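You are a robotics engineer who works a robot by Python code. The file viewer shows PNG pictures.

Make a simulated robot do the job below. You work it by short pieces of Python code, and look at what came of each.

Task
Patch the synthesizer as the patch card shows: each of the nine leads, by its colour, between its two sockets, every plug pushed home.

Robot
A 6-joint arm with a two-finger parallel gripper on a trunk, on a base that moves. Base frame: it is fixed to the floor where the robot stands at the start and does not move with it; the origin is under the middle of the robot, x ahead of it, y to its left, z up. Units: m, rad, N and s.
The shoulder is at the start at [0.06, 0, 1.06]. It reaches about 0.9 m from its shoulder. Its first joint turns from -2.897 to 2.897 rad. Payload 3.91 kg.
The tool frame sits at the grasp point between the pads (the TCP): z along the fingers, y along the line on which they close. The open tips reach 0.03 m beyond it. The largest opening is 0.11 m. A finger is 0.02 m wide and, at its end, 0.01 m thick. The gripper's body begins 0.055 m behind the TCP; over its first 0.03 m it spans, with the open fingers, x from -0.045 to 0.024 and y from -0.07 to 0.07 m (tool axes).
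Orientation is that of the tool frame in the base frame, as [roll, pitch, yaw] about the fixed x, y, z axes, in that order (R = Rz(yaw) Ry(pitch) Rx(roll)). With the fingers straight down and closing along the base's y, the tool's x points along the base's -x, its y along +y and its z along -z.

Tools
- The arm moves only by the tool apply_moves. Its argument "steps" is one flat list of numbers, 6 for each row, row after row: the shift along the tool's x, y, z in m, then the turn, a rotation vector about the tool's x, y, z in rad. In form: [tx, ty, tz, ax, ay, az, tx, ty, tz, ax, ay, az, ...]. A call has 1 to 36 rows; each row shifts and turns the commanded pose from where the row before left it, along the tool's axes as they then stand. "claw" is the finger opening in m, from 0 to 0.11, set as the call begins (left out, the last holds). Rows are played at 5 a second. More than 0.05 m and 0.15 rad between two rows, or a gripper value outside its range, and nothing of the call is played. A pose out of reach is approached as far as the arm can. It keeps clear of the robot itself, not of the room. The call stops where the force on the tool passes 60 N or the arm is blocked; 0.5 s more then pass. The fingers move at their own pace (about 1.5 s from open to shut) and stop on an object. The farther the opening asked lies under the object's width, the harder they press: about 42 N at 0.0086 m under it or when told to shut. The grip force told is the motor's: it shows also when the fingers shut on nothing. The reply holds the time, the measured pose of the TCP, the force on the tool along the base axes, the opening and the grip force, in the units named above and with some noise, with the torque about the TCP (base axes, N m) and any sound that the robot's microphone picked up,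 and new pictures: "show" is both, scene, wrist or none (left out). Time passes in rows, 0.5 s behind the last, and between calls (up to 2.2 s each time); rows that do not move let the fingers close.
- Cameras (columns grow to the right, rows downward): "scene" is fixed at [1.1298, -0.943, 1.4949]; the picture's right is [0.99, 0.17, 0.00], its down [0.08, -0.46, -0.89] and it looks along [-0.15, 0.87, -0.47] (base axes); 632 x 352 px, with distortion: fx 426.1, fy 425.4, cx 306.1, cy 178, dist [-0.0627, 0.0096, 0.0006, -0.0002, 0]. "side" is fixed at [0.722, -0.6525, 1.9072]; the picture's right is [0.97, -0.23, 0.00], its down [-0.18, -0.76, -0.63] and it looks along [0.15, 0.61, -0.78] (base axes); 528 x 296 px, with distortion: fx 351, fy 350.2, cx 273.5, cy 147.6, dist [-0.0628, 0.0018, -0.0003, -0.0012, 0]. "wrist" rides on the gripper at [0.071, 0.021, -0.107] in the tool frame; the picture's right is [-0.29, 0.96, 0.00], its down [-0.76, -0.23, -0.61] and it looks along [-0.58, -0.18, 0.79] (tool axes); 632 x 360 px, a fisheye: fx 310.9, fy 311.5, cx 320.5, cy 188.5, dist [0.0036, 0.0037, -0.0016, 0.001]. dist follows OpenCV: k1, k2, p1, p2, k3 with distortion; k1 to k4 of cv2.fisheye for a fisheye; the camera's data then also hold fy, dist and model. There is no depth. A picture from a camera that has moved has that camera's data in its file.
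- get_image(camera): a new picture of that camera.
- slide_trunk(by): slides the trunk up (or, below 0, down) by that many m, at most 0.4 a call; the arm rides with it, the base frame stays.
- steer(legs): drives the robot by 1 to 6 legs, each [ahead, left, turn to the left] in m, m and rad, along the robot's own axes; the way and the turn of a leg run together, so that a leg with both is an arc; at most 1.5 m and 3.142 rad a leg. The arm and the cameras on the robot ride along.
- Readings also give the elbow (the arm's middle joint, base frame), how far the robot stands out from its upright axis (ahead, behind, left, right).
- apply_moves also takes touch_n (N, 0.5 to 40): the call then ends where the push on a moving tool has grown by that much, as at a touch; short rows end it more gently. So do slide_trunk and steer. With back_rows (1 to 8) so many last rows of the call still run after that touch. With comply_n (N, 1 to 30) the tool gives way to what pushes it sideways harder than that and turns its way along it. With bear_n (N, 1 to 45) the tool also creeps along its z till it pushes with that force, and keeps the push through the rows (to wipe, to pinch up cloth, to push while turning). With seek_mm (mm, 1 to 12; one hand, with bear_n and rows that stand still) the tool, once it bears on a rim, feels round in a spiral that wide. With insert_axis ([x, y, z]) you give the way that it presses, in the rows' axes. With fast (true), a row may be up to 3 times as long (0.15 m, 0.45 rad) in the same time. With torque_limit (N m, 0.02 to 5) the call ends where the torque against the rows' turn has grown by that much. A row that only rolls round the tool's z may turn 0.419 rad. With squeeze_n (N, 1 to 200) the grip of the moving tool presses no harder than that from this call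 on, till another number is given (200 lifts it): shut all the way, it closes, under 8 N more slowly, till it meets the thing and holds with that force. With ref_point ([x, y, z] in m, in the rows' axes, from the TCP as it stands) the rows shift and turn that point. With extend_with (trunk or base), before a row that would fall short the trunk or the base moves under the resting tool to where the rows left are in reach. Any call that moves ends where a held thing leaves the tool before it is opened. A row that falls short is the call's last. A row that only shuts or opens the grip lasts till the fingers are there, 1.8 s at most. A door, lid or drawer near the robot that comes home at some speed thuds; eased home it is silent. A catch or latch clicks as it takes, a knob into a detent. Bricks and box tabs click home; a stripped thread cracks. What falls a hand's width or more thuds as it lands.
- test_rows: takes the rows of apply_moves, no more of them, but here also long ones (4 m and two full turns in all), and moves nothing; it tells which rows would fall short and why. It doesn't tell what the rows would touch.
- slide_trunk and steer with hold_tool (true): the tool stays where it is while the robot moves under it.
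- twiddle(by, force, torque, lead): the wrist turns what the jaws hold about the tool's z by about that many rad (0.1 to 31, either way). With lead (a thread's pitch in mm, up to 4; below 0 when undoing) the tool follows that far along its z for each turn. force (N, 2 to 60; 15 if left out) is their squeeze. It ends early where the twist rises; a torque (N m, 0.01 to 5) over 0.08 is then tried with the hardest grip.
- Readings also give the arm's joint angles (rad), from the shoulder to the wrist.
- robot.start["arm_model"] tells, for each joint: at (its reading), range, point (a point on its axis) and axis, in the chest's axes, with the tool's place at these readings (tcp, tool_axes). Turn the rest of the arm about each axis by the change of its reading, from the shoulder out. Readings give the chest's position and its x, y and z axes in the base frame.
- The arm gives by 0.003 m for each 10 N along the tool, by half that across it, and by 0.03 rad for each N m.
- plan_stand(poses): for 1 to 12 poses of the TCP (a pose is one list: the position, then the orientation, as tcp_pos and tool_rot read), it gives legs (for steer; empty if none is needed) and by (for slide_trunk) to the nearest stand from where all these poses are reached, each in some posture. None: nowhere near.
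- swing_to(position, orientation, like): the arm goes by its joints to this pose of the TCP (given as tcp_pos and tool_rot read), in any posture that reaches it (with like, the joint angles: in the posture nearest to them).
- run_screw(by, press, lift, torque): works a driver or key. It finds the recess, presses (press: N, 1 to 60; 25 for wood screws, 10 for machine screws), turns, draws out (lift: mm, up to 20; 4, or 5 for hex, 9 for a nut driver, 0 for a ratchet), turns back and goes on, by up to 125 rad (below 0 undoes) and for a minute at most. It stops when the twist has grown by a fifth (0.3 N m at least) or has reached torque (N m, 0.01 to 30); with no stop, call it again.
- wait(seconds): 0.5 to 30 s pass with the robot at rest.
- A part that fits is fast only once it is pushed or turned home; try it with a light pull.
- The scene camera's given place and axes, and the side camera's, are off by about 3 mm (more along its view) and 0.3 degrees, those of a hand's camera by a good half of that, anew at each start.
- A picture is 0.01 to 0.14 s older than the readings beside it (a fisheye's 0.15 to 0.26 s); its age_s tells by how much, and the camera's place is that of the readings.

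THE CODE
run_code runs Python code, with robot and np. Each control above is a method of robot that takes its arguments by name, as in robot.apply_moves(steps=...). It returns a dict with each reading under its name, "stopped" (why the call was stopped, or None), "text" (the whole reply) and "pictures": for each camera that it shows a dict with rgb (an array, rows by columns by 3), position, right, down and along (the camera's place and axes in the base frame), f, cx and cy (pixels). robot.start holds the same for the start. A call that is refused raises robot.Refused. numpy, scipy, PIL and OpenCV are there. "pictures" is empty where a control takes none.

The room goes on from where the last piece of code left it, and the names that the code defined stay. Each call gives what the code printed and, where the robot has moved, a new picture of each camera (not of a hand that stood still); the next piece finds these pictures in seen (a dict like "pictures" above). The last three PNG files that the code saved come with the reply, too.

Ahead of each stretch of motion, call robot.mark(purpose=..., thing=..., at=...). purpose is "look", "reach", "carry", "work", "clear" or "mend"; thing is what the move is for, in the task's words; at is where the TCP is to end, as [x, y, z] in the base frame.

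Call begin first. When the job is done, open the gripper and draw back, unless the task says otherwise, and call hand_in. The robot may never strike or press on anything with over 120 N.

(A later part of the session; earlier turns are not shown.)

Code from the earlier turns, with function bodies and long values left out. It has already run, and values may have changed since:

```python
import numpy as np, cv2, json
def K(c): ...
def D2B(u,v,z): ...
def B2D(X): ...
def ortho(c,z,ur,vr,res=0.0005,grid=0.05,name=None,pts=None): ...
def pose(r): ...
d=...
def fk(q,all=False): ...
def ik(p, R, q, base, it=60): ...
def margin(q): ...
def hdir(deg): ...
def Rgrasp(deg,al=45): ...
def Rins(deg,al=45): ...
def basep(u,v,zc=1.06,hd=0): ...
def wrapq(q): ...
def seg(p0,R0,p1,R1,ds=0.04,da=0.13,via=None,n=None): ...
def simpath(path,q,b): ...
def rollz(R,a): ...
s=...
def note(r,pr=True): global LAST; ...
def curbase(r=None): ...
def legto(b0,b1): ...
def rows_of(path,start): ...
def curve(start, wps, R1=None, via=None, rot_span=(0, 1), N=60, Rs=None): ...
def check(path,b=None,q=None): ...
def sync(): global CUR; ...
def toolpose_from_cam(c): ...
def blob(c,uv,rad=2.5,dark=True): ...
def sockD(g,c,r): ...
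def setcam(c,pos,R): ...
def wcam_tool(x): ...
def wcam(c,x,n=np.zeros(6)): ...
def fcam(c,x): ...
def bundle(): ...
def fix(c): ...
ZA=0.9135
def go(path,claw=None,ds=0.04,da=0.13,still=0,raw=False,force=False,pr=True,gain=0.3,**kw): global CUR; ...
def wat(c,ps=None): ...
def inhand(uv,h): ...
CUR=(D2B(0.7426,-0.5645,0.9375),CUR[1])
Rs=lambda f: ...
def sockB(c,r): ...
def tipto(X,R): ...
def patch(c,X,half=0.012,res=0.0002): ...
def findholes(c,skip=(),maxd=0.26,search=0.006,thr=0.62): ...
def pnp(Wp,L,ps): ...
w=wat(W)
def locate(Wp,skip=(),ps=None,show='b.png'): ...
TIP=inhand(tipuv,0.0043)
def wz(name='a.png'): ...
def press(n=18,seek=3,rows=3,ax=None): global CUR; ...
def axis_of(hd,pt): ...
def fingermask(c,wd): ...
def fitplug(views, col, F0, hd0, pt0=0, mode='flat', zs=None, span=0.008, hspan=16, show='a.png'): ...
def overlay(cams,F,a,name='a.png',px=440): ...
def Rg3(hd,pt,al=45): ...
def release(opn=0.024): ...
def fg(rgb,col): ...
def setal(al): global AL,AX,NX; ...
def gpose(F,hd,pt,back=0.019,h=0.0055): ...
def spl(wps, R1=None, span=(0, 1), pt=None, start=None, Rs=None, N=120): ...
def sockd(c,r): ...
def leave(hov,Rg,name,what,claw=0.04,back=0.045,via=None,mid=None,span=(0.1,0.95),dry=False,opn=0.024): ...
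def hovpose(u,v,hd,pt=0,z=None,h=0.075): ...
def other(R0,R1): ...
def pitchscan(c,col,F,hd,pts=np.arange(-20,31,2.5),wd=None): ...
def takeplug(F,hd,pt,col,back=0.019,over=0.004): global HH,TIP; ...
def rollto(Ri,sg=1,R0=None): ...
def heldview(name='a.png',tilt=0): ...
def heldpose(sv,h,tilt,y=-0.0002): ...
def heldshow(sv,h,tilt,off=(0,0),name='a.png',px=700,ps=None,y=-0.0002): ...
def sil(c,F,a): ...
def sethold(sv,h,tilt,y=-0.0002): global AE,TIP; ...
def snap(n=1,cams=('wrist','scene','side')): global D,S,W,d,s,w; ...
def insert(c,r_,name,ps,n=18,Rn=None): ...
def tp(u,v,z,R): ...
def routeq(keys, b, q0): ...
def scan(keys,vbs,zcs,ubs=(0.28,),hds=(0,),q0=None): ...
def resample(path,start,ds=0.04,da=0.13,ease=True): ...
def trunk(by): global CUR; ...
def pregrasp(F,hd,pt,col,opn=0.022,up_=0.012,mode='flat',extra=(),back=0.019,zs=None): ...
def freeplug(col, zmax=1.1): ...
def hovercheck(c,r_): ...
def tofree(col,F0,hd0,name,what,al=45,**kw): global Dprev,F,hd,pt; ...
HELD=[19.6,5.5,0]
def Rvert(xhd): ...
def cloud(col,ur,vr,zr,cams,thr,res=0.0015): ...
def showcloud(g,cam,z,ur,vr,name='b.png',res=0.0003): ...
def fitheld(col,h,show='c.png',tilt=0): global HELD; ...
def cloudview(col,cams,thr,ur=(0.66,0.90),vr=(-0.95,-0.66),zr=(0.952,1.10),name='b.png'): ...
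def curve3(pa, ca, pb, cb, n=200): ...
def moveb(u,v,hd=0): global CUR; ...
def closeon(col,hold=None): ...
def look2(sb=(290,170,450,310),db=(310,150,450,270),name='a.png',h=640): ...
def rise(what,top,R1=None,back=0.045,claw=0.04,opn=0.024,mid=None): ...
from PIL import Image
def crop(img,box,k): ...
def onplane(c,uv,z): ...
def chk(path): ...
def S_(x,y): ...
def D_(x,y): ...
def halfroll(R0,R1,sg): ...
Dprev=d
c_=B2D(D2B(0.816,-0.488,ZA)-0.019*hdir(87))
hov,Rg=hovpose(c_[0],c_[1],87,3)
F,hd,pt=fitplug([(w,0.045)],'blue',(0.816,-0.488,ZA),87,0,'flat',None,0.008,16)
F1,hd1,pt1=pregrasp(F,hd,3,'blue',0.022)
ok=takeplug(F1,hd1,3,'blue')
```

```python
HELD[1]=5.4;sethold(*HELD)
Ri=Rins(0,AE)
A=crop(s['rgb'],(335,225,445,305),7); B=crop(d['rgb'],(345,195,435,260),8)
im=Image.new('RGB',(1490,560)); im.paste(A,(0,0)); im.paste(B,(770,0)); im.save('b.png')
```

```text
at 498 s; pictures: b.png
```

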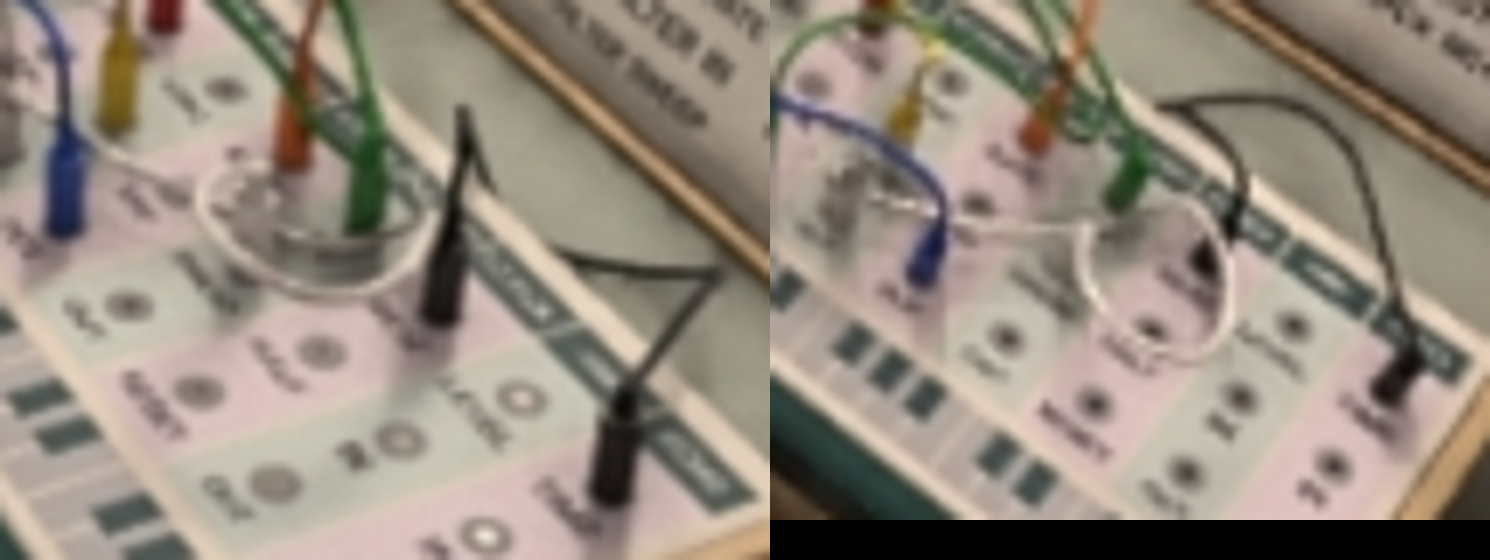

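```python
def S2(L): return [(335+(x+.5)/7-.5,225+(y+.5)/7-.5) for x,y in L]
def D2(L): return [(345+(x-770+.5)/8-.5,195+(y+.5)/8-.5) for x,y in L]
r_=curve3(S2([(255,172),(215,178),(200,205),(215,245),(260,278),(330,293),(385,280),(420,245),(428,220)]),s,D2([(1088,225),(1082,255),(1090,290),(1125,335),(1180,358),(1215,340),(1230,290),(1222,240),(1190,205)]),d)
print('white'); print(np.round(r_[::len(r_)//10],3))
r_=curve3(S2([(625,395),(670,330),(718,272),(640,270),(560,252)]),s,D2([(1410,350),(1385,270),(1355,170),(1300,112),(1230,98),(1165,106)]),d)
print('black'); print(np.round(r_[::len(r_)//10],3))
b=sockd(6,0)
wp=[(0.805,-0.50,0.96),(0.765,-0.60,1.11),(0.745,-0.72,1.205),(0.75,-0.825,1.24),(0.84,-0.875,1.215),(0.935,-0.89,1.14),(0.975,-0.905,1.075),(0.97,-0.935,1.035)]
path=spl(wp,Ri,(0.05,0.5)); chk(path)
def dist_anchor(path,A_):
    axT=np.array([np.sin(np.radians(AE)),0,np.cos(np.radians(AE))])
    for p,R in path[::8]+[path[-1]]:
        print(np.round(B2D(p+R@TIP),3),round(np.linalg.norm(B2D(p+R@(TIP-0.05*axT))-A_),3))
dist_anchor(path,np.array([0.763,-0.822,0.99]))
```

```text
white
[[ 0.801 -0.86   0.988]
 [ 0.783 -0.867  0.997]
 [ 0.771 -0.879  1.001]
 [ 0.767 -0.892  1.   ]
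 [ 0.769 -0.902  0.997]
 [ 0.775 -0.912  0.997]
 [ 0.785 -0.917  0.994]
 [ 0.798 -0.917  0.991]
 [ 0.814 -0.912  0.989]
 [ 0.828 -0.902  0.988]
 [ 0.84  -0.888  0.979]]
black
[[ 0.841 -0.972  0.983]
 [ 0.851 -0.962  0.98 ]
 [ 0.87  -0.95   0.973]
 [ 0.89  -0.937  0.965]
 [ 0.911 -0.923  0.955]
 [ 0.931 -0.906  0.94 ]
 [ 0.931 -0.899  0.94 ]
 [ 0.94  -0.881  0.923]
 [ 0.937 -0.864  0.91 ]
 [ 0.928 -0.853  0.905]]
sim n 41 margin 0.54 minq6 1.06 jump 0.17 [ 0.79  0.97  0.    0.58  0.61  1.06 -0.94]
margin 0.54 minq5 1.06 jump 0.17 qend [ 0.79  0.97  0.    0.58  0.61  1.06 -0.94]
[ 0.815 -0.477  0.918] 0.307
[ 0.803 -0.504  0.967] 0.272
[ 0.79  -0.533  1.016] 0.249
[ 0.777 -0.563  1.064] 0.241
[ 0.766 -0.598  1.107] 0.245
[ 0.756 -0.638  1.147] 0.256
[ 0.747 -0.683  1.184] 0.272
[ 0.745 -0.733  1.211] 0.284
[ 0.747 -0.792  1.234] 0.296
[ 0.756 -0.836  1.239] 0.299
[ 0.81  -0.866  1.225] 0.292
[ 0.863 -0.879  1.203] 0.287
[ 0.909 -0.885  1.167] 0.277
[ 0.949 -0.893  1.124] 0.271
[ 0.975 -0.905  1.075] 0.265
[ 0.97  -0.935  1.035] 0.254
at 498 s; pictures: none, as the robot has not moved
```

```python
robot.mark(purpose='carry',thing='blue lead, second plug to AMP LEVEL',at=[float(x) for x in tp(b[0],b[1],b[2]+0.007,Ri)[0]])
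go(path,ds=0.033,still=1)
snap()
look2()
```

```text
sim n 33 margin 0.54 minq6 1.06 jump 0.19 [ 0.79  0.97  0.    0.58  0.61  1.06 -0.94]
t 505.4 tcpD [ 0.9481 -0.9344  1.0831] F [-0.1, 0.4, 0.1] M [0.04, 0.02, 0.01] w 0.0104 41.8 q [0.787, 0.956, 0.0, 0.604, 0.616, 1.052, -0.949] stop None
   | joints allow a turn about the tool's z of: [3.84, -1.92]
   err mm [0.7 0.4 1.7] deg [ 0.17 -0.14 -0.17]
at 505 s; pictures: scene, wrist, side, a.png
```

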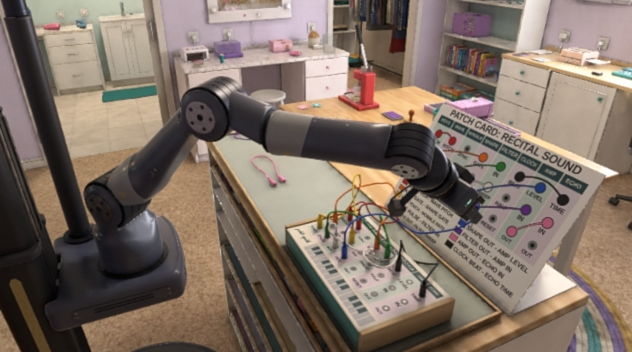

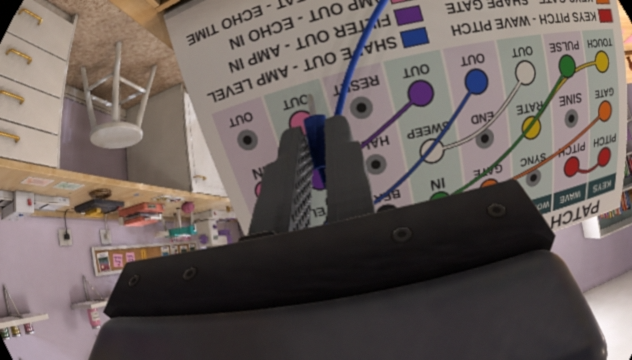

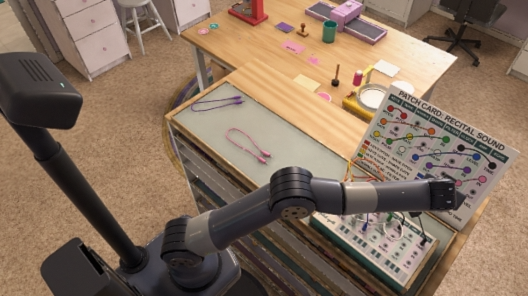

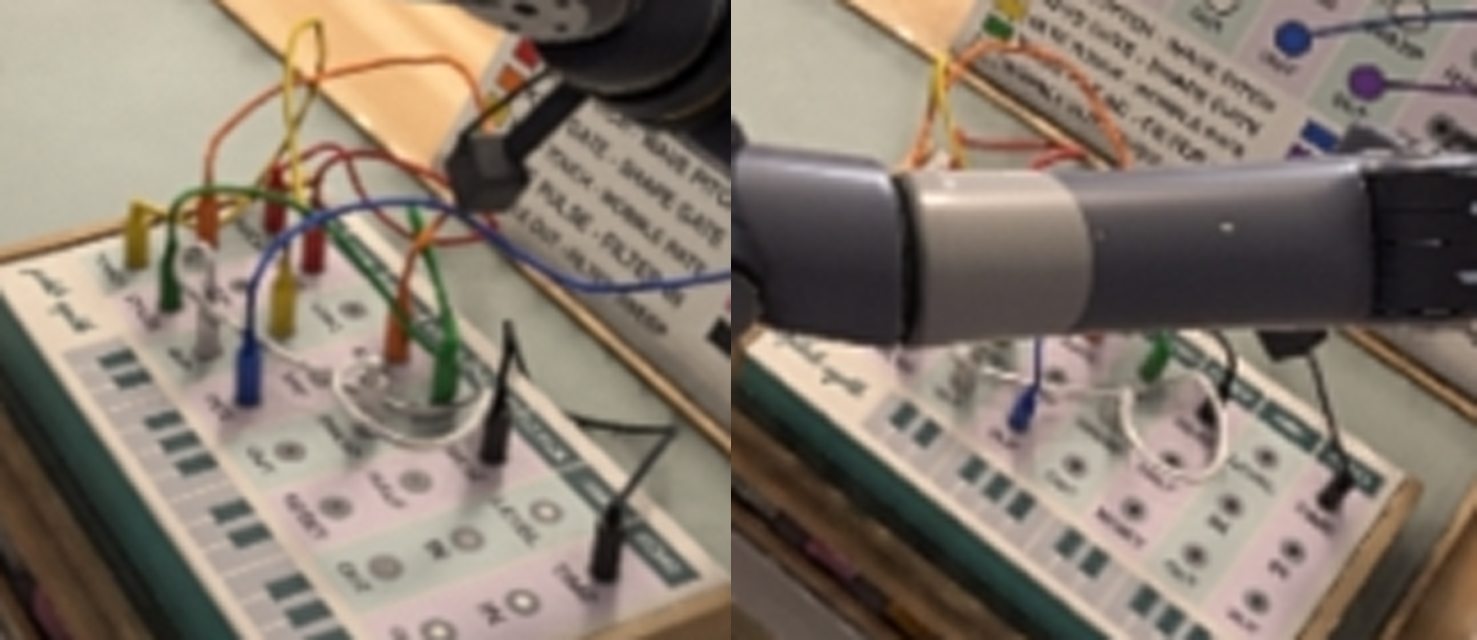

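```python
path=spl([(0.962,-0.95,1.003),(0.92,-0.948,0.995),(0.872,-0.939,0.995),(0.846,-0.936,0.98),(b[0],b[1],b[2]+0.007)],Ri)
go(path,ds=0.016,still=2)
ps=hovercheck(6,0)
look2(name='c.png')
```

```text
sim n 14 margin 0.54 minq6 0.88 jump 0.08 [ 0.96  0.78  0.    1.16  0.85  0.88 -1.41]
t 508.7 tcpD [ 0.8155 -0.9353  1.0083] F [0.3, -0.5, -0.4] M [0.02, 0.01, -0.03] w 0.0104 42.3 q [0.963, 0.764, 0.0, 1.182, 0.853, 0.883, -1.421] stop None
   | mean force: [-0.24, -0.31, -0.33]
   | joints allow a turn about the tool's z of: [4.363, -1.571]
   err mm [-1.   0.3  1.4] deg [ 0.09 -0.19 -0.26]
pnp n 6 shift mm [-1.31  0.57  0.95] rot deg [ 0.01 -0.15 -0.07] res [0.  0.  0.2 0.2 0.3 0.2]
pnp n 6 shift mm [-1.32  0.56  1.  ] rot deg [ 0.   -0.09 -0.14] res [0.1 0.1 0.1 0.  0.3 0.1]
tip-socket mm [-1.5076  0.5499  8.4757]
at 509 s; pictures: scene, wrist, side, b.png, a.png, c.png
```

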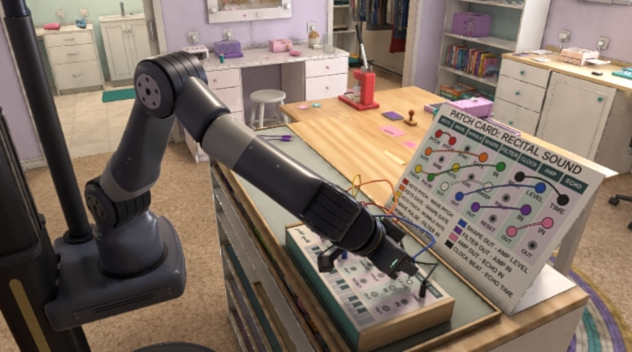

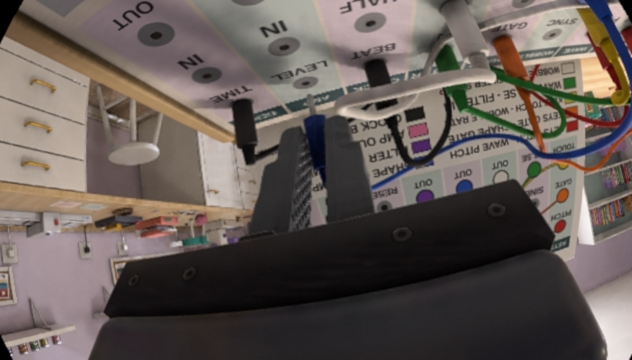

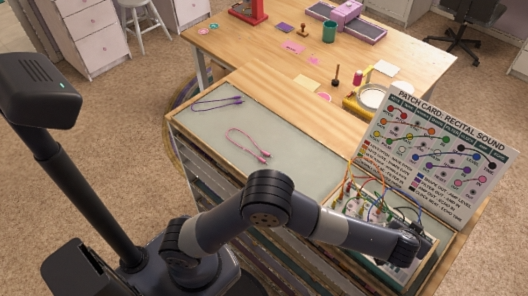

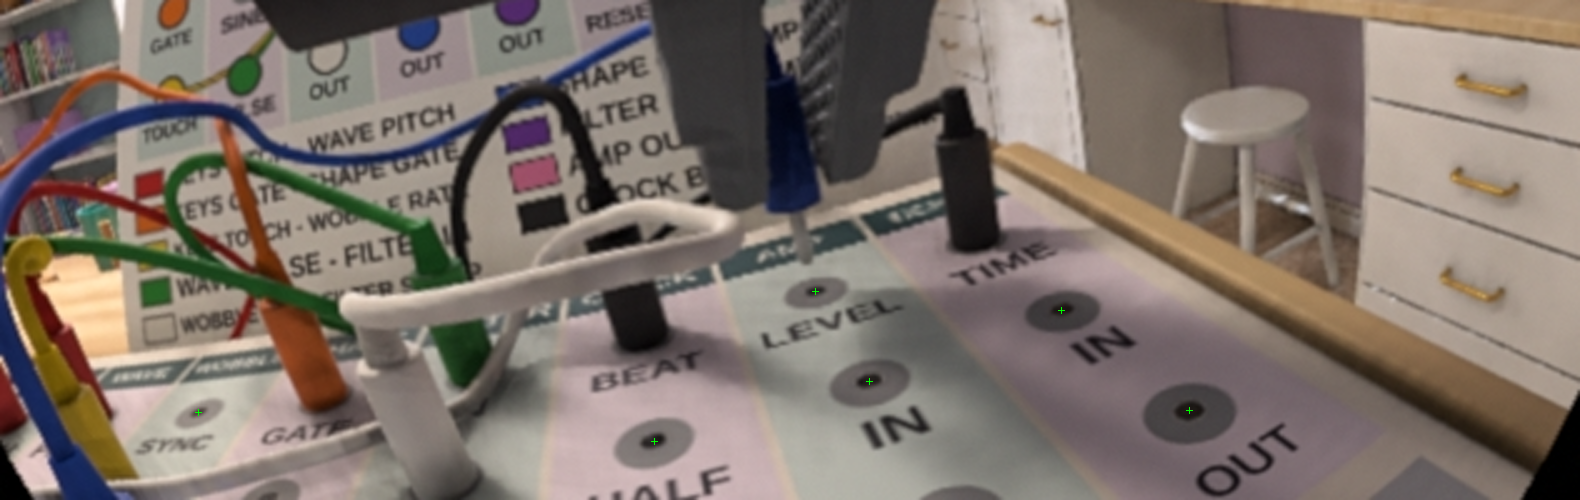

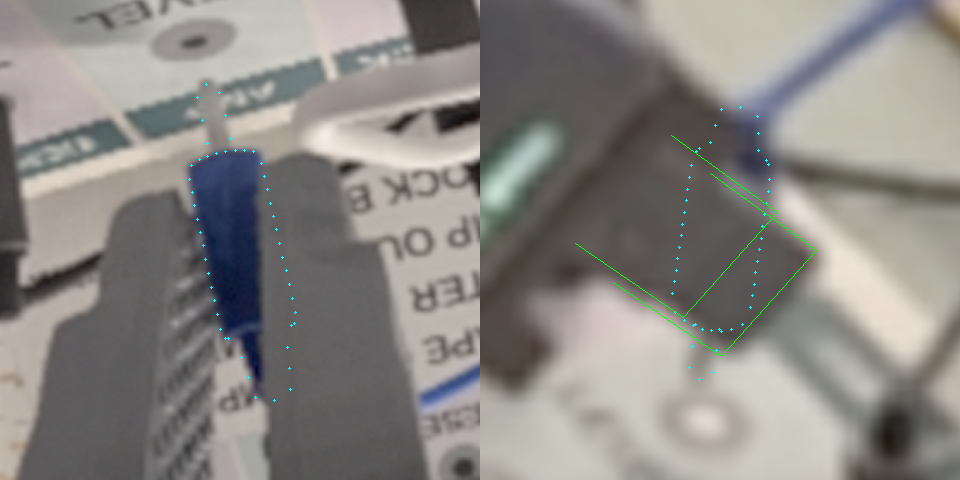

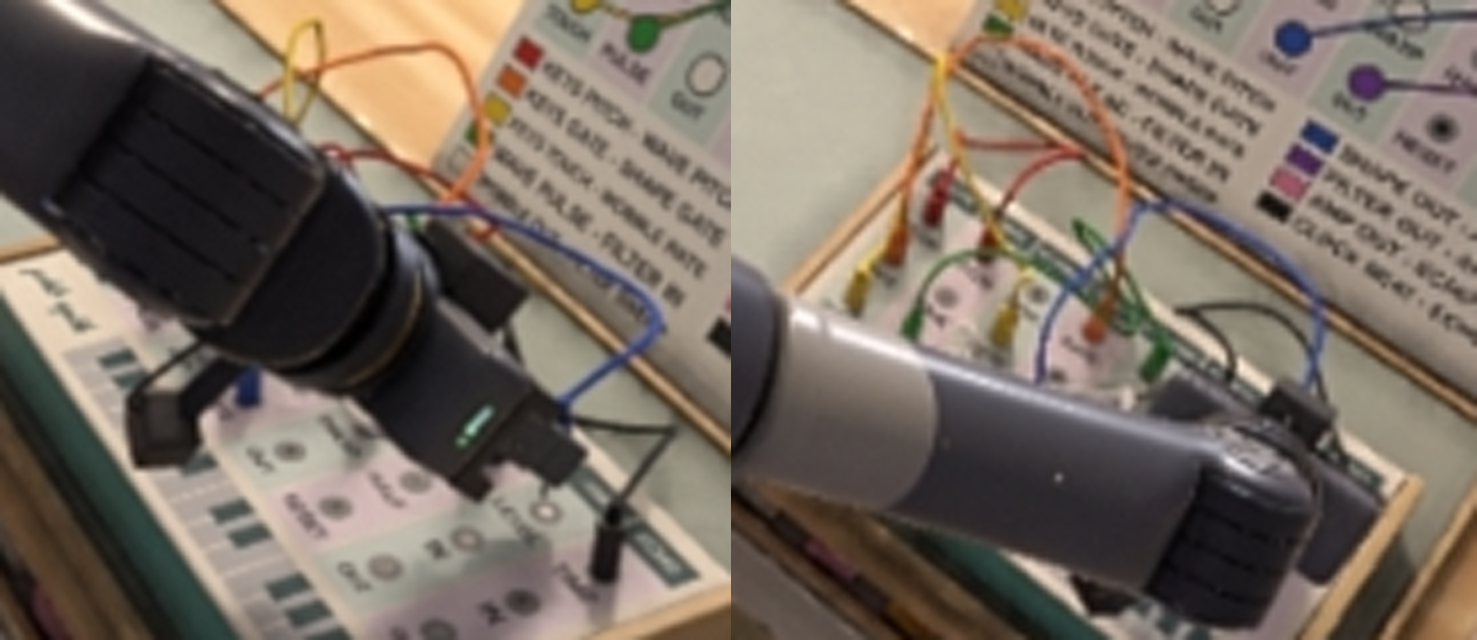

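```python
insert(6,0,'blue plug into AMP LEVEL',ps)
Image.fromarray(w['rgb'][::-1,::-1][160:360]).resize((1580,500),Image.BICUBIC).save('b.png')
ortho(d,ZA,(0.68,1.0),(-0.22,0.06),res=0.0004,name='a.png')
```

```text
sim n 2 margin 1.13 minq6 0.87 jump 0.02 [ 0.96  0.79  0.    1.17  0.86  0.87 -1.42]
   err mm [0.4 0.1 1.3] deg [ 0.14 -0.08 -0.09]
t 514.3 tcpD [ 0.8152 -0.9352  0.9846] F [-3.0, 1.4, 1.0] M [0.04, 0.12, 0.07] w 0.0104 41.9 q [0.977, 0.796, 0.0, 1.237, 0.998, 0.831, -1.58] stop stopped in row 3: it sank and bears again, or is held from two sides; the commanded pose is now the measured one
   | mean force: [-0.69, -0.88, 7.27]
   | joints allow a turn about the tool's z of: [4.538, -1.396]
   | the tool went since the first touch: [-0.0019, -0.0012, -0.0077]
   | heard: snap
   | stopped in row 3: it sank and bears again, or is held from two sides; the commanded pose is now the measured one
moved mm [ -2.9702   0.7667 -16.    ]
pnp n 2 shift mm [-0.76 -0.47 -0.25] rot deg [ 0.12 -0.04 -0.07] res [0. 0.]
pnp n 4 shift mm [-0.88 -0.31 -0.04] rot deg [-0.01 -0.11 -0.12] res [0.2 0.2 0.4 0.3]
tip-socket mm [  0.8123  -0.151  -13.6979]
at 514 s; pictures: scene, wrist, side, b.png, a.png
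```

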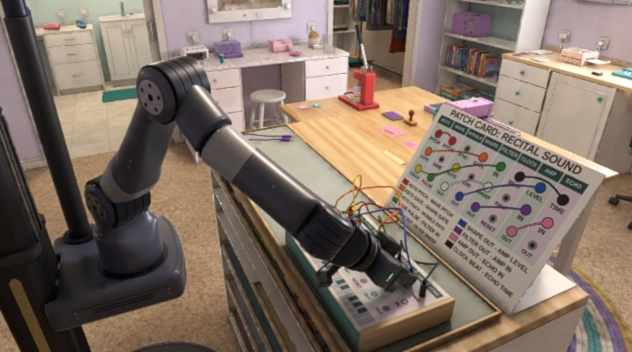

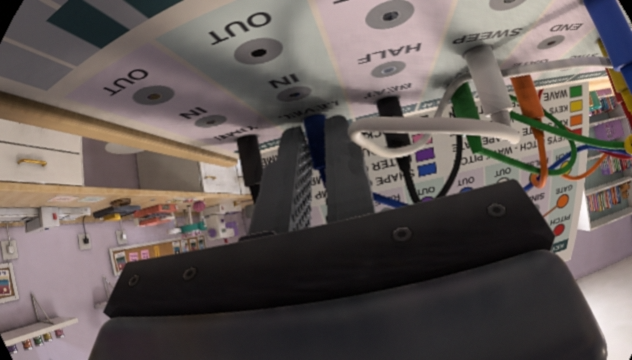

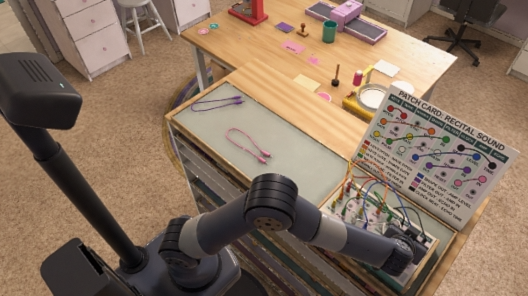

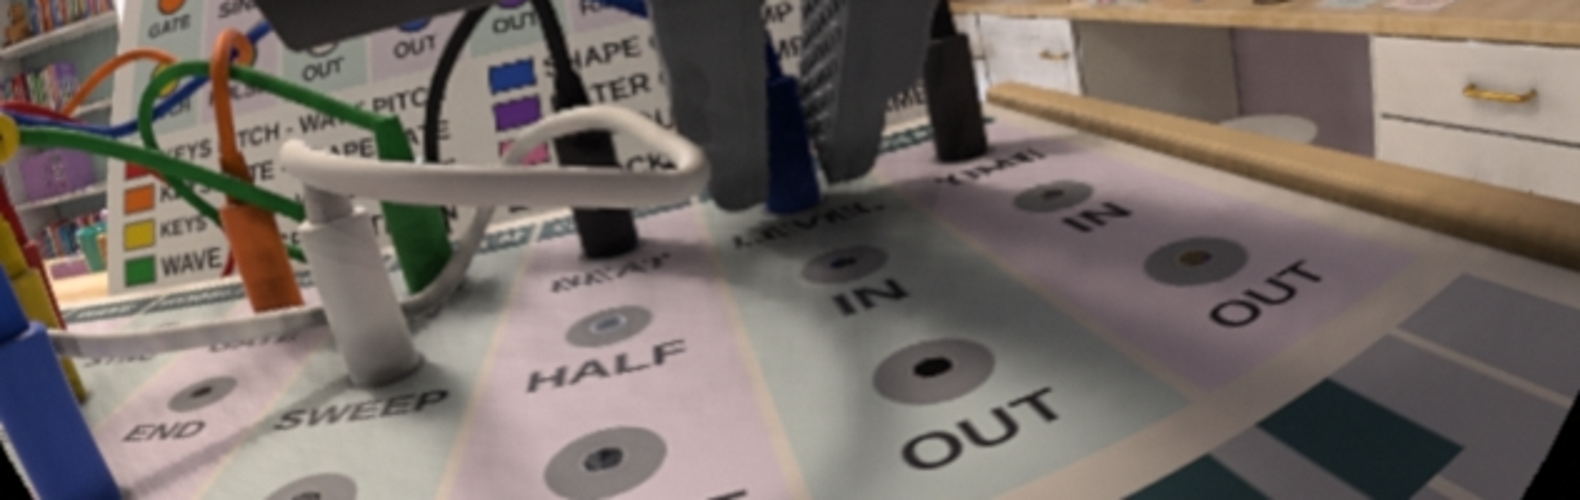

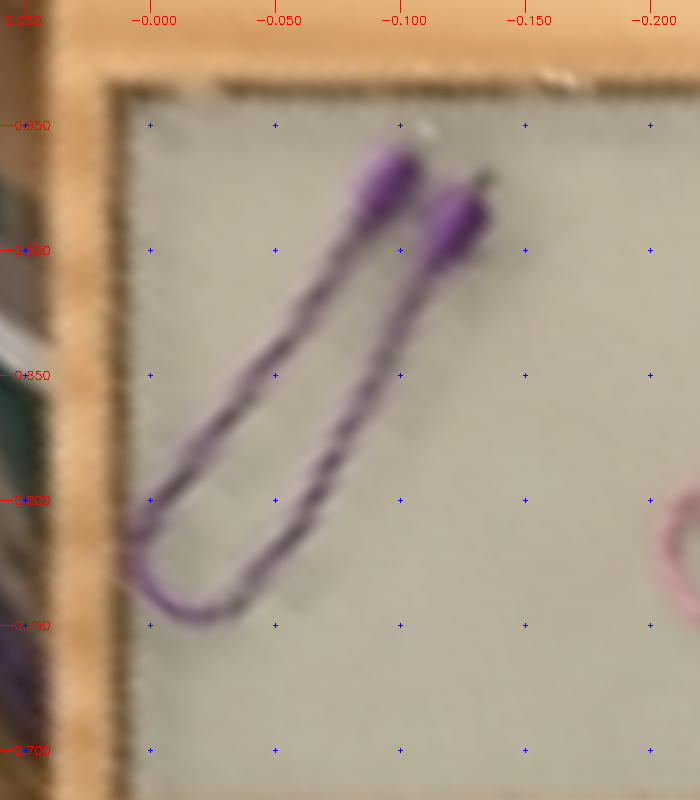

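```python
setal(45)
c_=B2D(D2B(0.921,-0.129,ZA)-0.019*hdir(-33))
hov,Rg=hovpose(c_[0],c_[1],-33)
o=other(CUR[1],Rg)
mid=[D2B(0.70,-0.88,1.14),D2B(0.73,-0.50,1.17),D2B(0.86,-0.17,1.11)]
for via in (None,o):
    try:
        r_=leave(hov,Rg,'blue plug in AMP LEVEL','purple lead, first plug',0.04,via=via,mid=mid,back=0.055,dry=True)
    except Exception as e: print(e)
print(np.round([B2D(p) for p,R in r_[::6]],3))
```

```text
sim n 28 margin 0.65 minq6 0.74 jump 0.17 [-0.84  1.01  0.    0.73 -0.8   1.35 -1.56]
sim n 34 margin -1.72 minq6 0.17 jump 1.03 [-0.84  1.01  0.    0.73 -0.8   1.35  4.73]
Traceback (most recent call last):
  File "code155", line 10, in <module>
    print(np.round([B2D(p) for p,R in r_[::6]],3))
                               ^^^
ValueError: too many values to unpack (expected 2)
at 514 s; pictures: none, as the robot has not moved
```

```python
leave(hov,Rg,'blue plug in AMP LEVEL','purple lead, first plug',0.04,via=None,mid=mid,back=0.06,opn=0.021)
F,hd,pt=fitplug([(w,0.04)],'purple',(0.921,-0.129,ZA),-33,0,'flat',None,0.008,16)
look2(name='b.png')
Image.fromarray(w['rgb']).resize((1264,720),Image.BICUBIC).save('c.png')
```

```text
sim n 28 margin 0.65 minq6 0.74 jump 0.17 [-0.84  1.01  0.    0.73 -0.8   1.35 -1.56]
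sim n 1 margin 1.17 minq6 0.84 jump 0.02 [ 0.98  0.8   0.    1.22  0.99  0.84 -1.57]
   err mm [ 1.  -1.6 -0.1] deg [0. 0. 0.]
sim n 28 margin 0.65 minq6 0.74 jump 0.17 [-0.85  1.01  0.    0.73 -0.8   1.35 -1.56]
t 521.7 tcpD [ 0.8963 -0.1116  1.0093] F [-0.2, 0.2, -0.4] M [0.03, -0.02, 0.01] w 0.0406 0.1 q [-0.848, 1.009, 0.0, 0.733, -0.806, 1.351, -1.548] stop None
   | joints allow a turn about the tool's z of: [4.538, -1.396]
   err mm [ 2.8 -0.5 -1.6] deg [-0.1  -0.32 -0.03]
plug front [ 0.9211 -0.1315  0.9135] heading -31.6 pitch 0.0 score 23.9
at 522 s; pictures: scene, wrist, side, a.png, b.png, c.png
```

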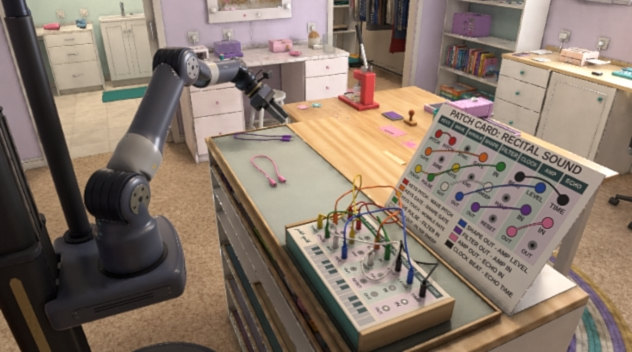

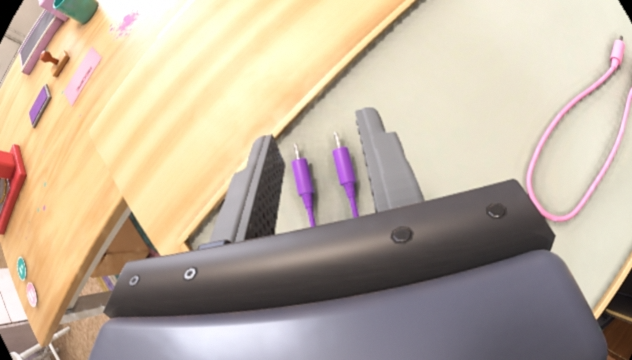

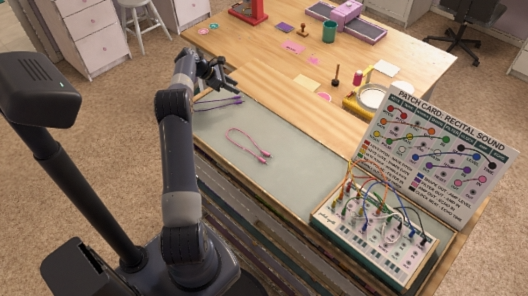

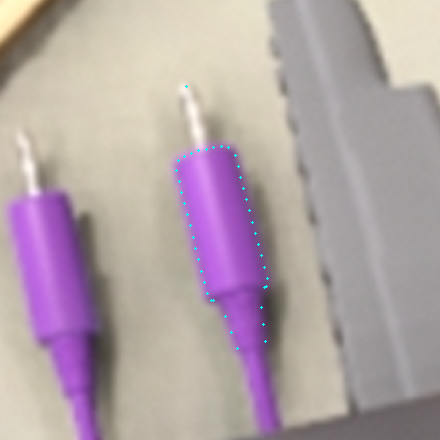

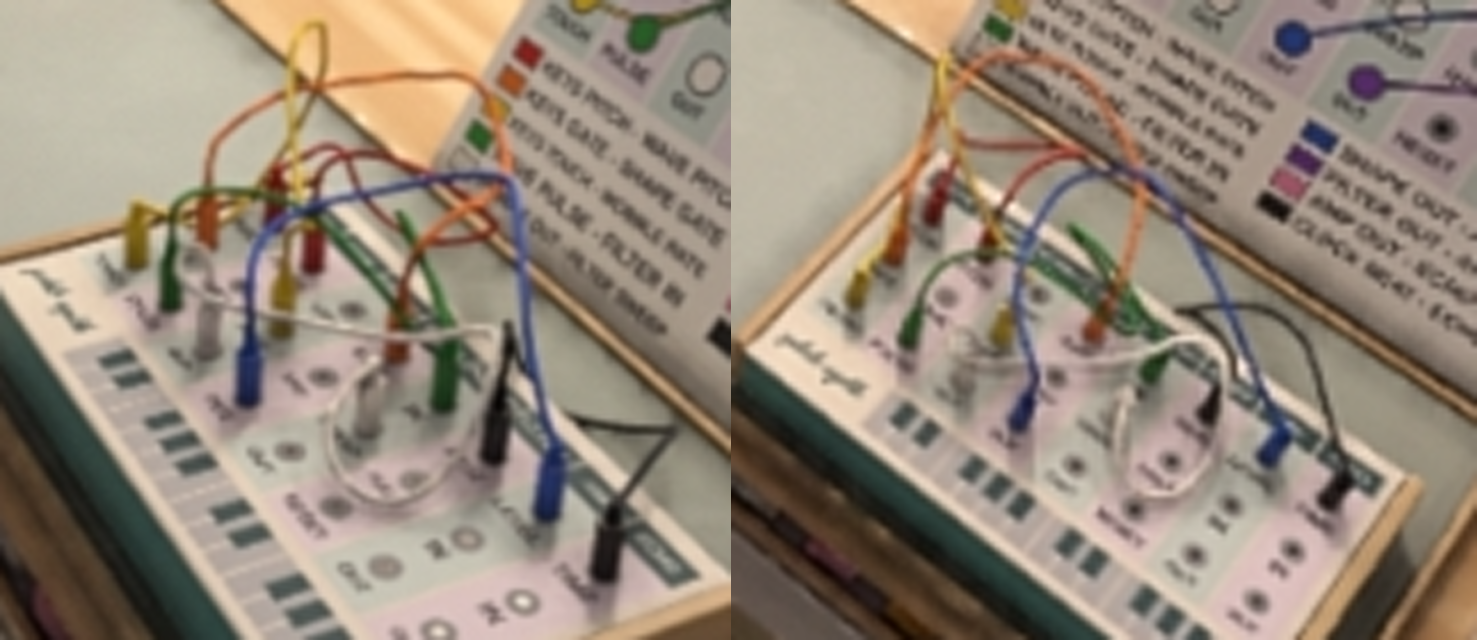

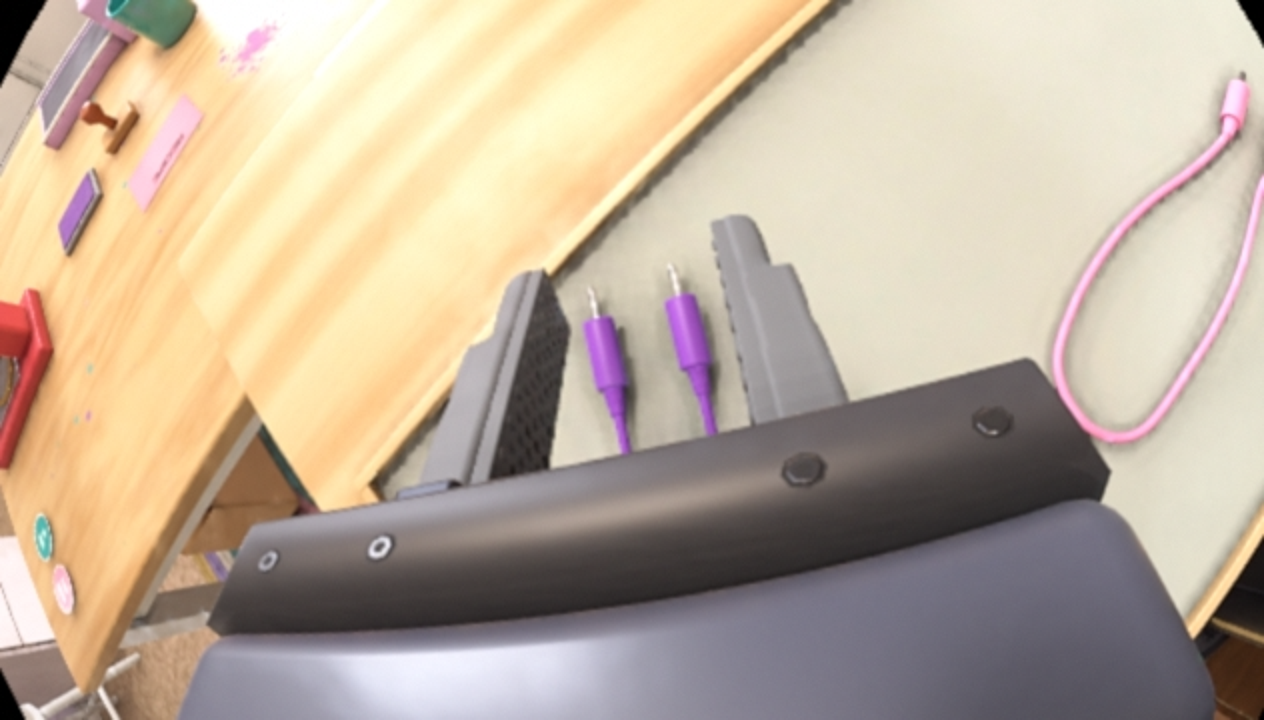

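```python
Sk,Dk=s,d
robot.mark(purpose='reach',thing='purple lead, first plug',at=[float(x) for x in gpose(F,hd,0)[0]])
F1,hd1,pt1=pregrasp(F,hd,0,'purple',0.02)
print(np.linalg.norm(F1-F),hd1-hd)
if np.linalg.norm(F1-F)<0.004 and abs(hd1-hd)<4:
    ok=takeplug(F1,hd1,0,'purple'); print(ok,HELD,AE)
A=crop(s['rgb'],(325,225,435,305),7); B=crop(d['rgb'],(340,195,430,260),8)
im=Image.new('RGB',(1490,560)); im.paste(A,(0,0)); im.paste(B,(770,0)); im.save('b.png')
```

```text
sim n 5 margin 0.67 minq6 1.23 jump 0.04 [-0.84  1.06  0.    0.83 -0.83  1.23 -1.46]
   err mm [ 2.8  0.7 -2.2] deg [-0.37 -0.51 -0.08]
plug front [ 0.919  -0.131   0.9135] heading -32.9 pitch 0.0 score 14.2
0.0021764825783439114 -1.310926375219438
sim n 9 margin 0.76 minq6 1.23 jump 0.02 [-0.85  1.09  0.    0.82 -0.84  1.23 -1.43]
t 524.9 tcpD [ 0.8932 -0.1134  0.9356] F [0.3, 0.6, 1.4] M [-0.02, 0.01, -0.01] w 0.0205 0.1 q [-0.848, 1.08, 0.0, 0.819, -0.838, 1.243, -1.429] stop stopped in row 6: the force on the tool changed by as much as was asked; the commanded pose now lies on the row's line, as far along as the tool got
   | joints allow a turn about the tool's z of: [4.363, -1.571]
   | stopped in row 6: the force on the tool changed by as much as was asked; the commanded pose now lies on the row's line, as far along as the tool got
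   err mm [ 1.7 -0.2  3.2] deg [-0.1  -0.26 -0.15]
touch at mm -0.20612592666902074
sim n 1 margin 0.77 minq6 1.24 jump 0.01 [-0.85  1.08  0.    0.82 -0.84  1.24 -1.43]
t 525.6 tcpD [ 0.8935 -0.1134  0.9357] F [-0.3, 0.6, 0.1] M [0.01, 0.0, -0.01] w 0.0099 42.2 q [-0.848, 1.082, 0.0, 0.815, -0.838, 1.243, -1.431] stop None
   | mean force: [-0.09, -0.03, 0.24]
   | joints allow a turn about the tool's z of: [4.363, -1.571]
   err mm [ 1.2 -0.  -0. ] deg [-0.15 -0.19 -0.13]
held: front 19.3 mm, y -0.59 mm, yaw 1.0 deg, score 6.1
True [np.float64(19.099779482354343), 5.5, 0] 45
at 526 s; pictures: scene, wrist, side, a.png, c.png, b.png
```

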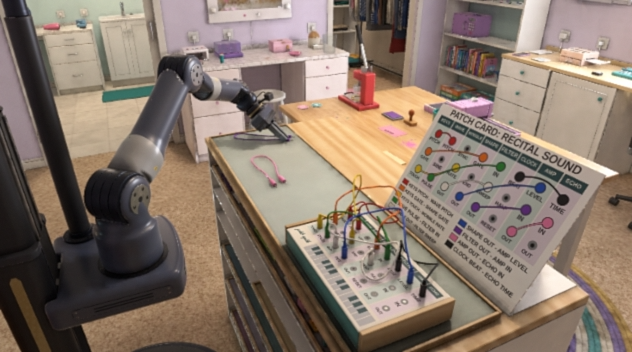

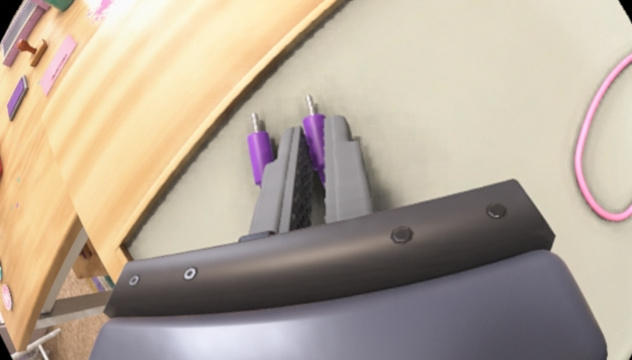

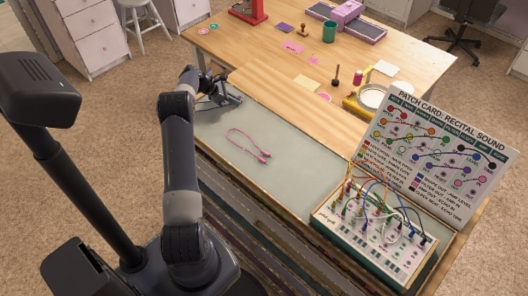

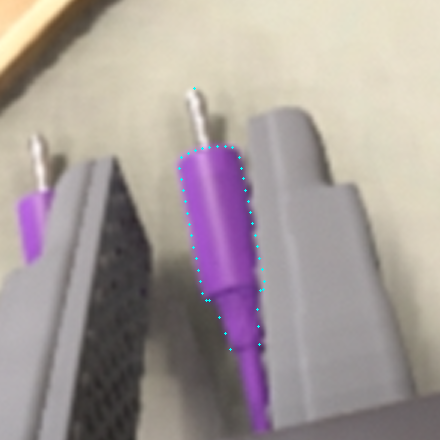

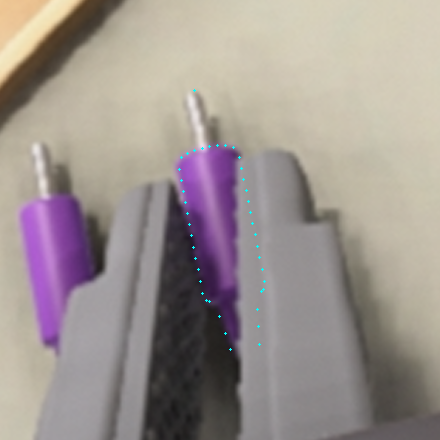

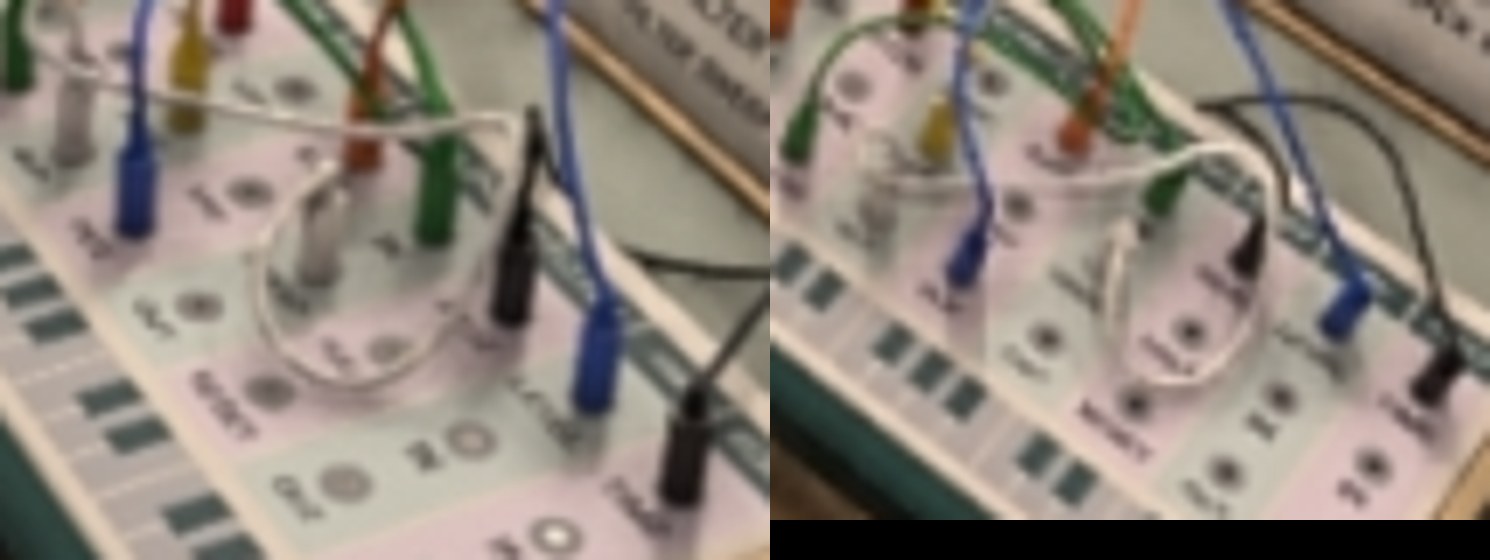

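```python
HELD[1]=5.0;sethold(*HELD)
Ri=Rins(0,AE)
a=sockd(4,2)
robot.mark(purpose='carry',thing='purple lead, first plug to FILTER OUT',at=[float(x) for x in tp(a[0],a[1],a[2]+0.007,Ri)[0]])
path=spl([(0.922,-0.134,0.96),(0.88,-0.125,1.08),(0.85,-0.125,1.19),(0.825,-0.18,1.27)],Ri,(0.15,1.0))
chk(path)
print([np.round(B2D(p+R@TIP)-B2D(p),3).tolist() for p,R in path[::20]])
c_=check(path[::3])
if c_[1]>0.2:
    go(path,ds=0.025)
    snap()
    freeplug('purple')
```

```text
sim n 41 margin 0.51 minq6 1.24 jump 0.07 [-0.82  0.38  0.    0.83 -0.56  1.37  0.77]
margin 0.51 minq5 1.24 jump 0.07 qend [-0.82  0.38  0.    0.83 -0.56  1.37  0.77]
[[0.039, -0.025, -0.023], [0.038, -0.026, -0.024], [0.031, -0.029, -0.03], [0.024, -0.026, -0.038], [0.02, -0.019, -0.044], [0.02, -0.009, -0.047]]
sim n 40 margin 0.51 minq6 1.24 jump 0.07 [-0.82  0.4   0.    0.81 -0.55  1.38  0.72]
sim n 26 margin 0.51 minq6 1.25 jump 0.12 [-0.82  0.38  0.    0.83 -0.56  1.37  0.77]
t 531.4 tcpD [ 0.8025 -0.1807  1.3177] F [1.1, 0.3, -0.2] M [-0.01, 0.01, -0.02] w 0.0099 41.7 q [-0.822, 0.374, 0.0, 0.833, -0.56, 1.37, 0.777] stop None
   | joints allow a turn about the tool's z of: [2.094, -3.665]
   err mm [ 0.4 -0.9  1. ] deg [ 0.09 -0.19 -0.03]
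free plug [ 0.8782 -0.1243  0.9883] offset from held tip [ 0.053  0.056 -0.282]
at 534 s; pictures: scene, wrist, side, a.png
```

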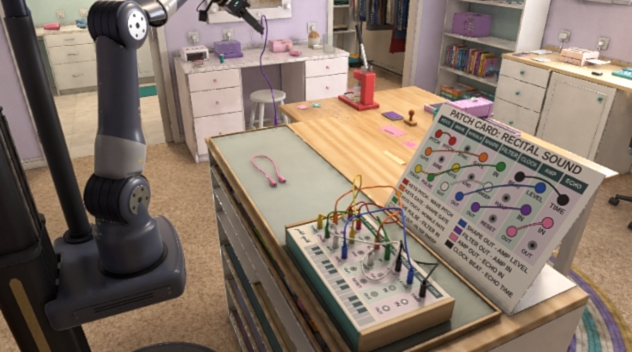

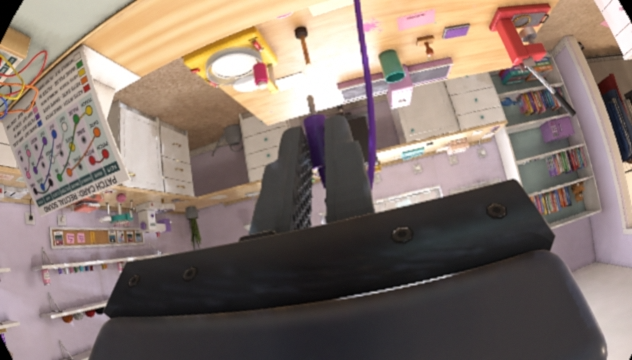

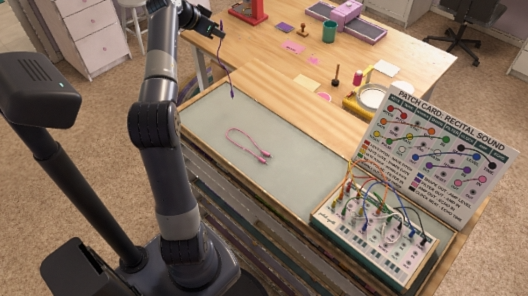

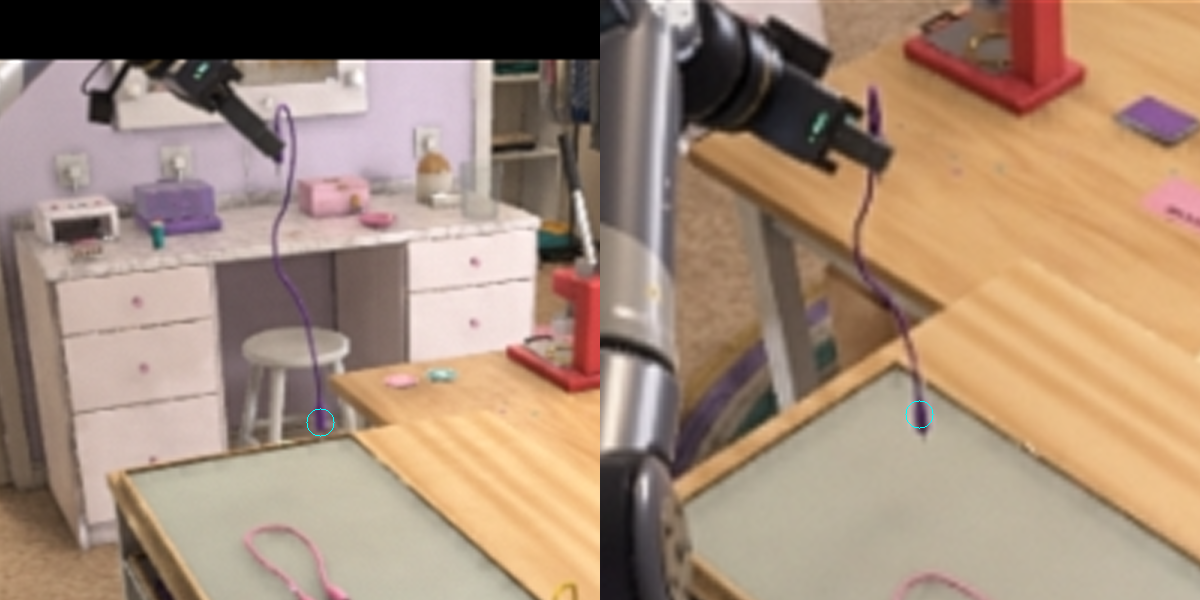

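```python
go(spl([(0.79,-0.32,1.275),(0.76,-0.47,1.265),(0.752,-0.54,1.24)],Ri),ds=0.035)
p2=spl([(0.75,-0.555,1.205),(0.742,-0.60,1.155),(0.725,-0.69,1.085),(0.712,-0.79,1.025),(0.728,-0.85,0.99),(a[0]-0.008,a[1],0.969),(a[0],a[1],a[2]+0.007)],Ri)
go(p2,ds=0.02,still=2)
ps=hovercheck(4,2)
```

```text
sim n 13 margin 0.65 minq6 1.07 jump 0.15 [ 0.2  -0.21  0.    1.51  0.16  1.07 -0.21]
t 538.1 tcpD [ 0.7303 -0.5408  1.2842] F [0.3, 0.4, -0.2] M [-0.06, -0.02, -0.02] w 0.0099 42.1 q [0.195, -0.218, 0.0, 1.524, 0.159, 1.063, -0.213] stop None
   | joints allow a turn about the tool's z of: [3.142, -2.793]
   err mm [ 1.2 -1.  -2.5] deg [ 0.07 -0.06 -0.1 ]
sim n 25 margin 0.81 minq6 0.81 jump 0.09 [ 1.    0.53  0.    1.58  0.97  0.81 -1.62]
t 544.6 tcpD [ 0.7416 -0.8604  1.0056] F [0.0, 0.5, -0.2] M [0.03, -0.01, -0.01] w 0.0099 42.1 q [1.007, 0.524, 0.0, 1.593, 0.977, 0.81, -1.634] stop None
   | mean force: [-0.17, -0.07, -0.08]
   | joints allow a turn about the tool's z of: [4.538, -1.396]
   err mm [ 1.4 -1.1 -1.6] deg [ 0.2  -0.11 -0.01]
pnp n 2 shift mm [-0.63  0.48 -0.22] rot deg [ 0.09  0.   -0.05] res [0.  0.1]
pnp n 5 shift mm [-0.6   0.5  -0.33] rot deg [ 0.05 -0.15 -0.22] res [0.1 0.1 0.5 0.1 0.3]
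tip-socket mm [-0.0091  0.1499  6.2652]
at 547 s; pictures: scene, wrist, side, b.png, a.png
```

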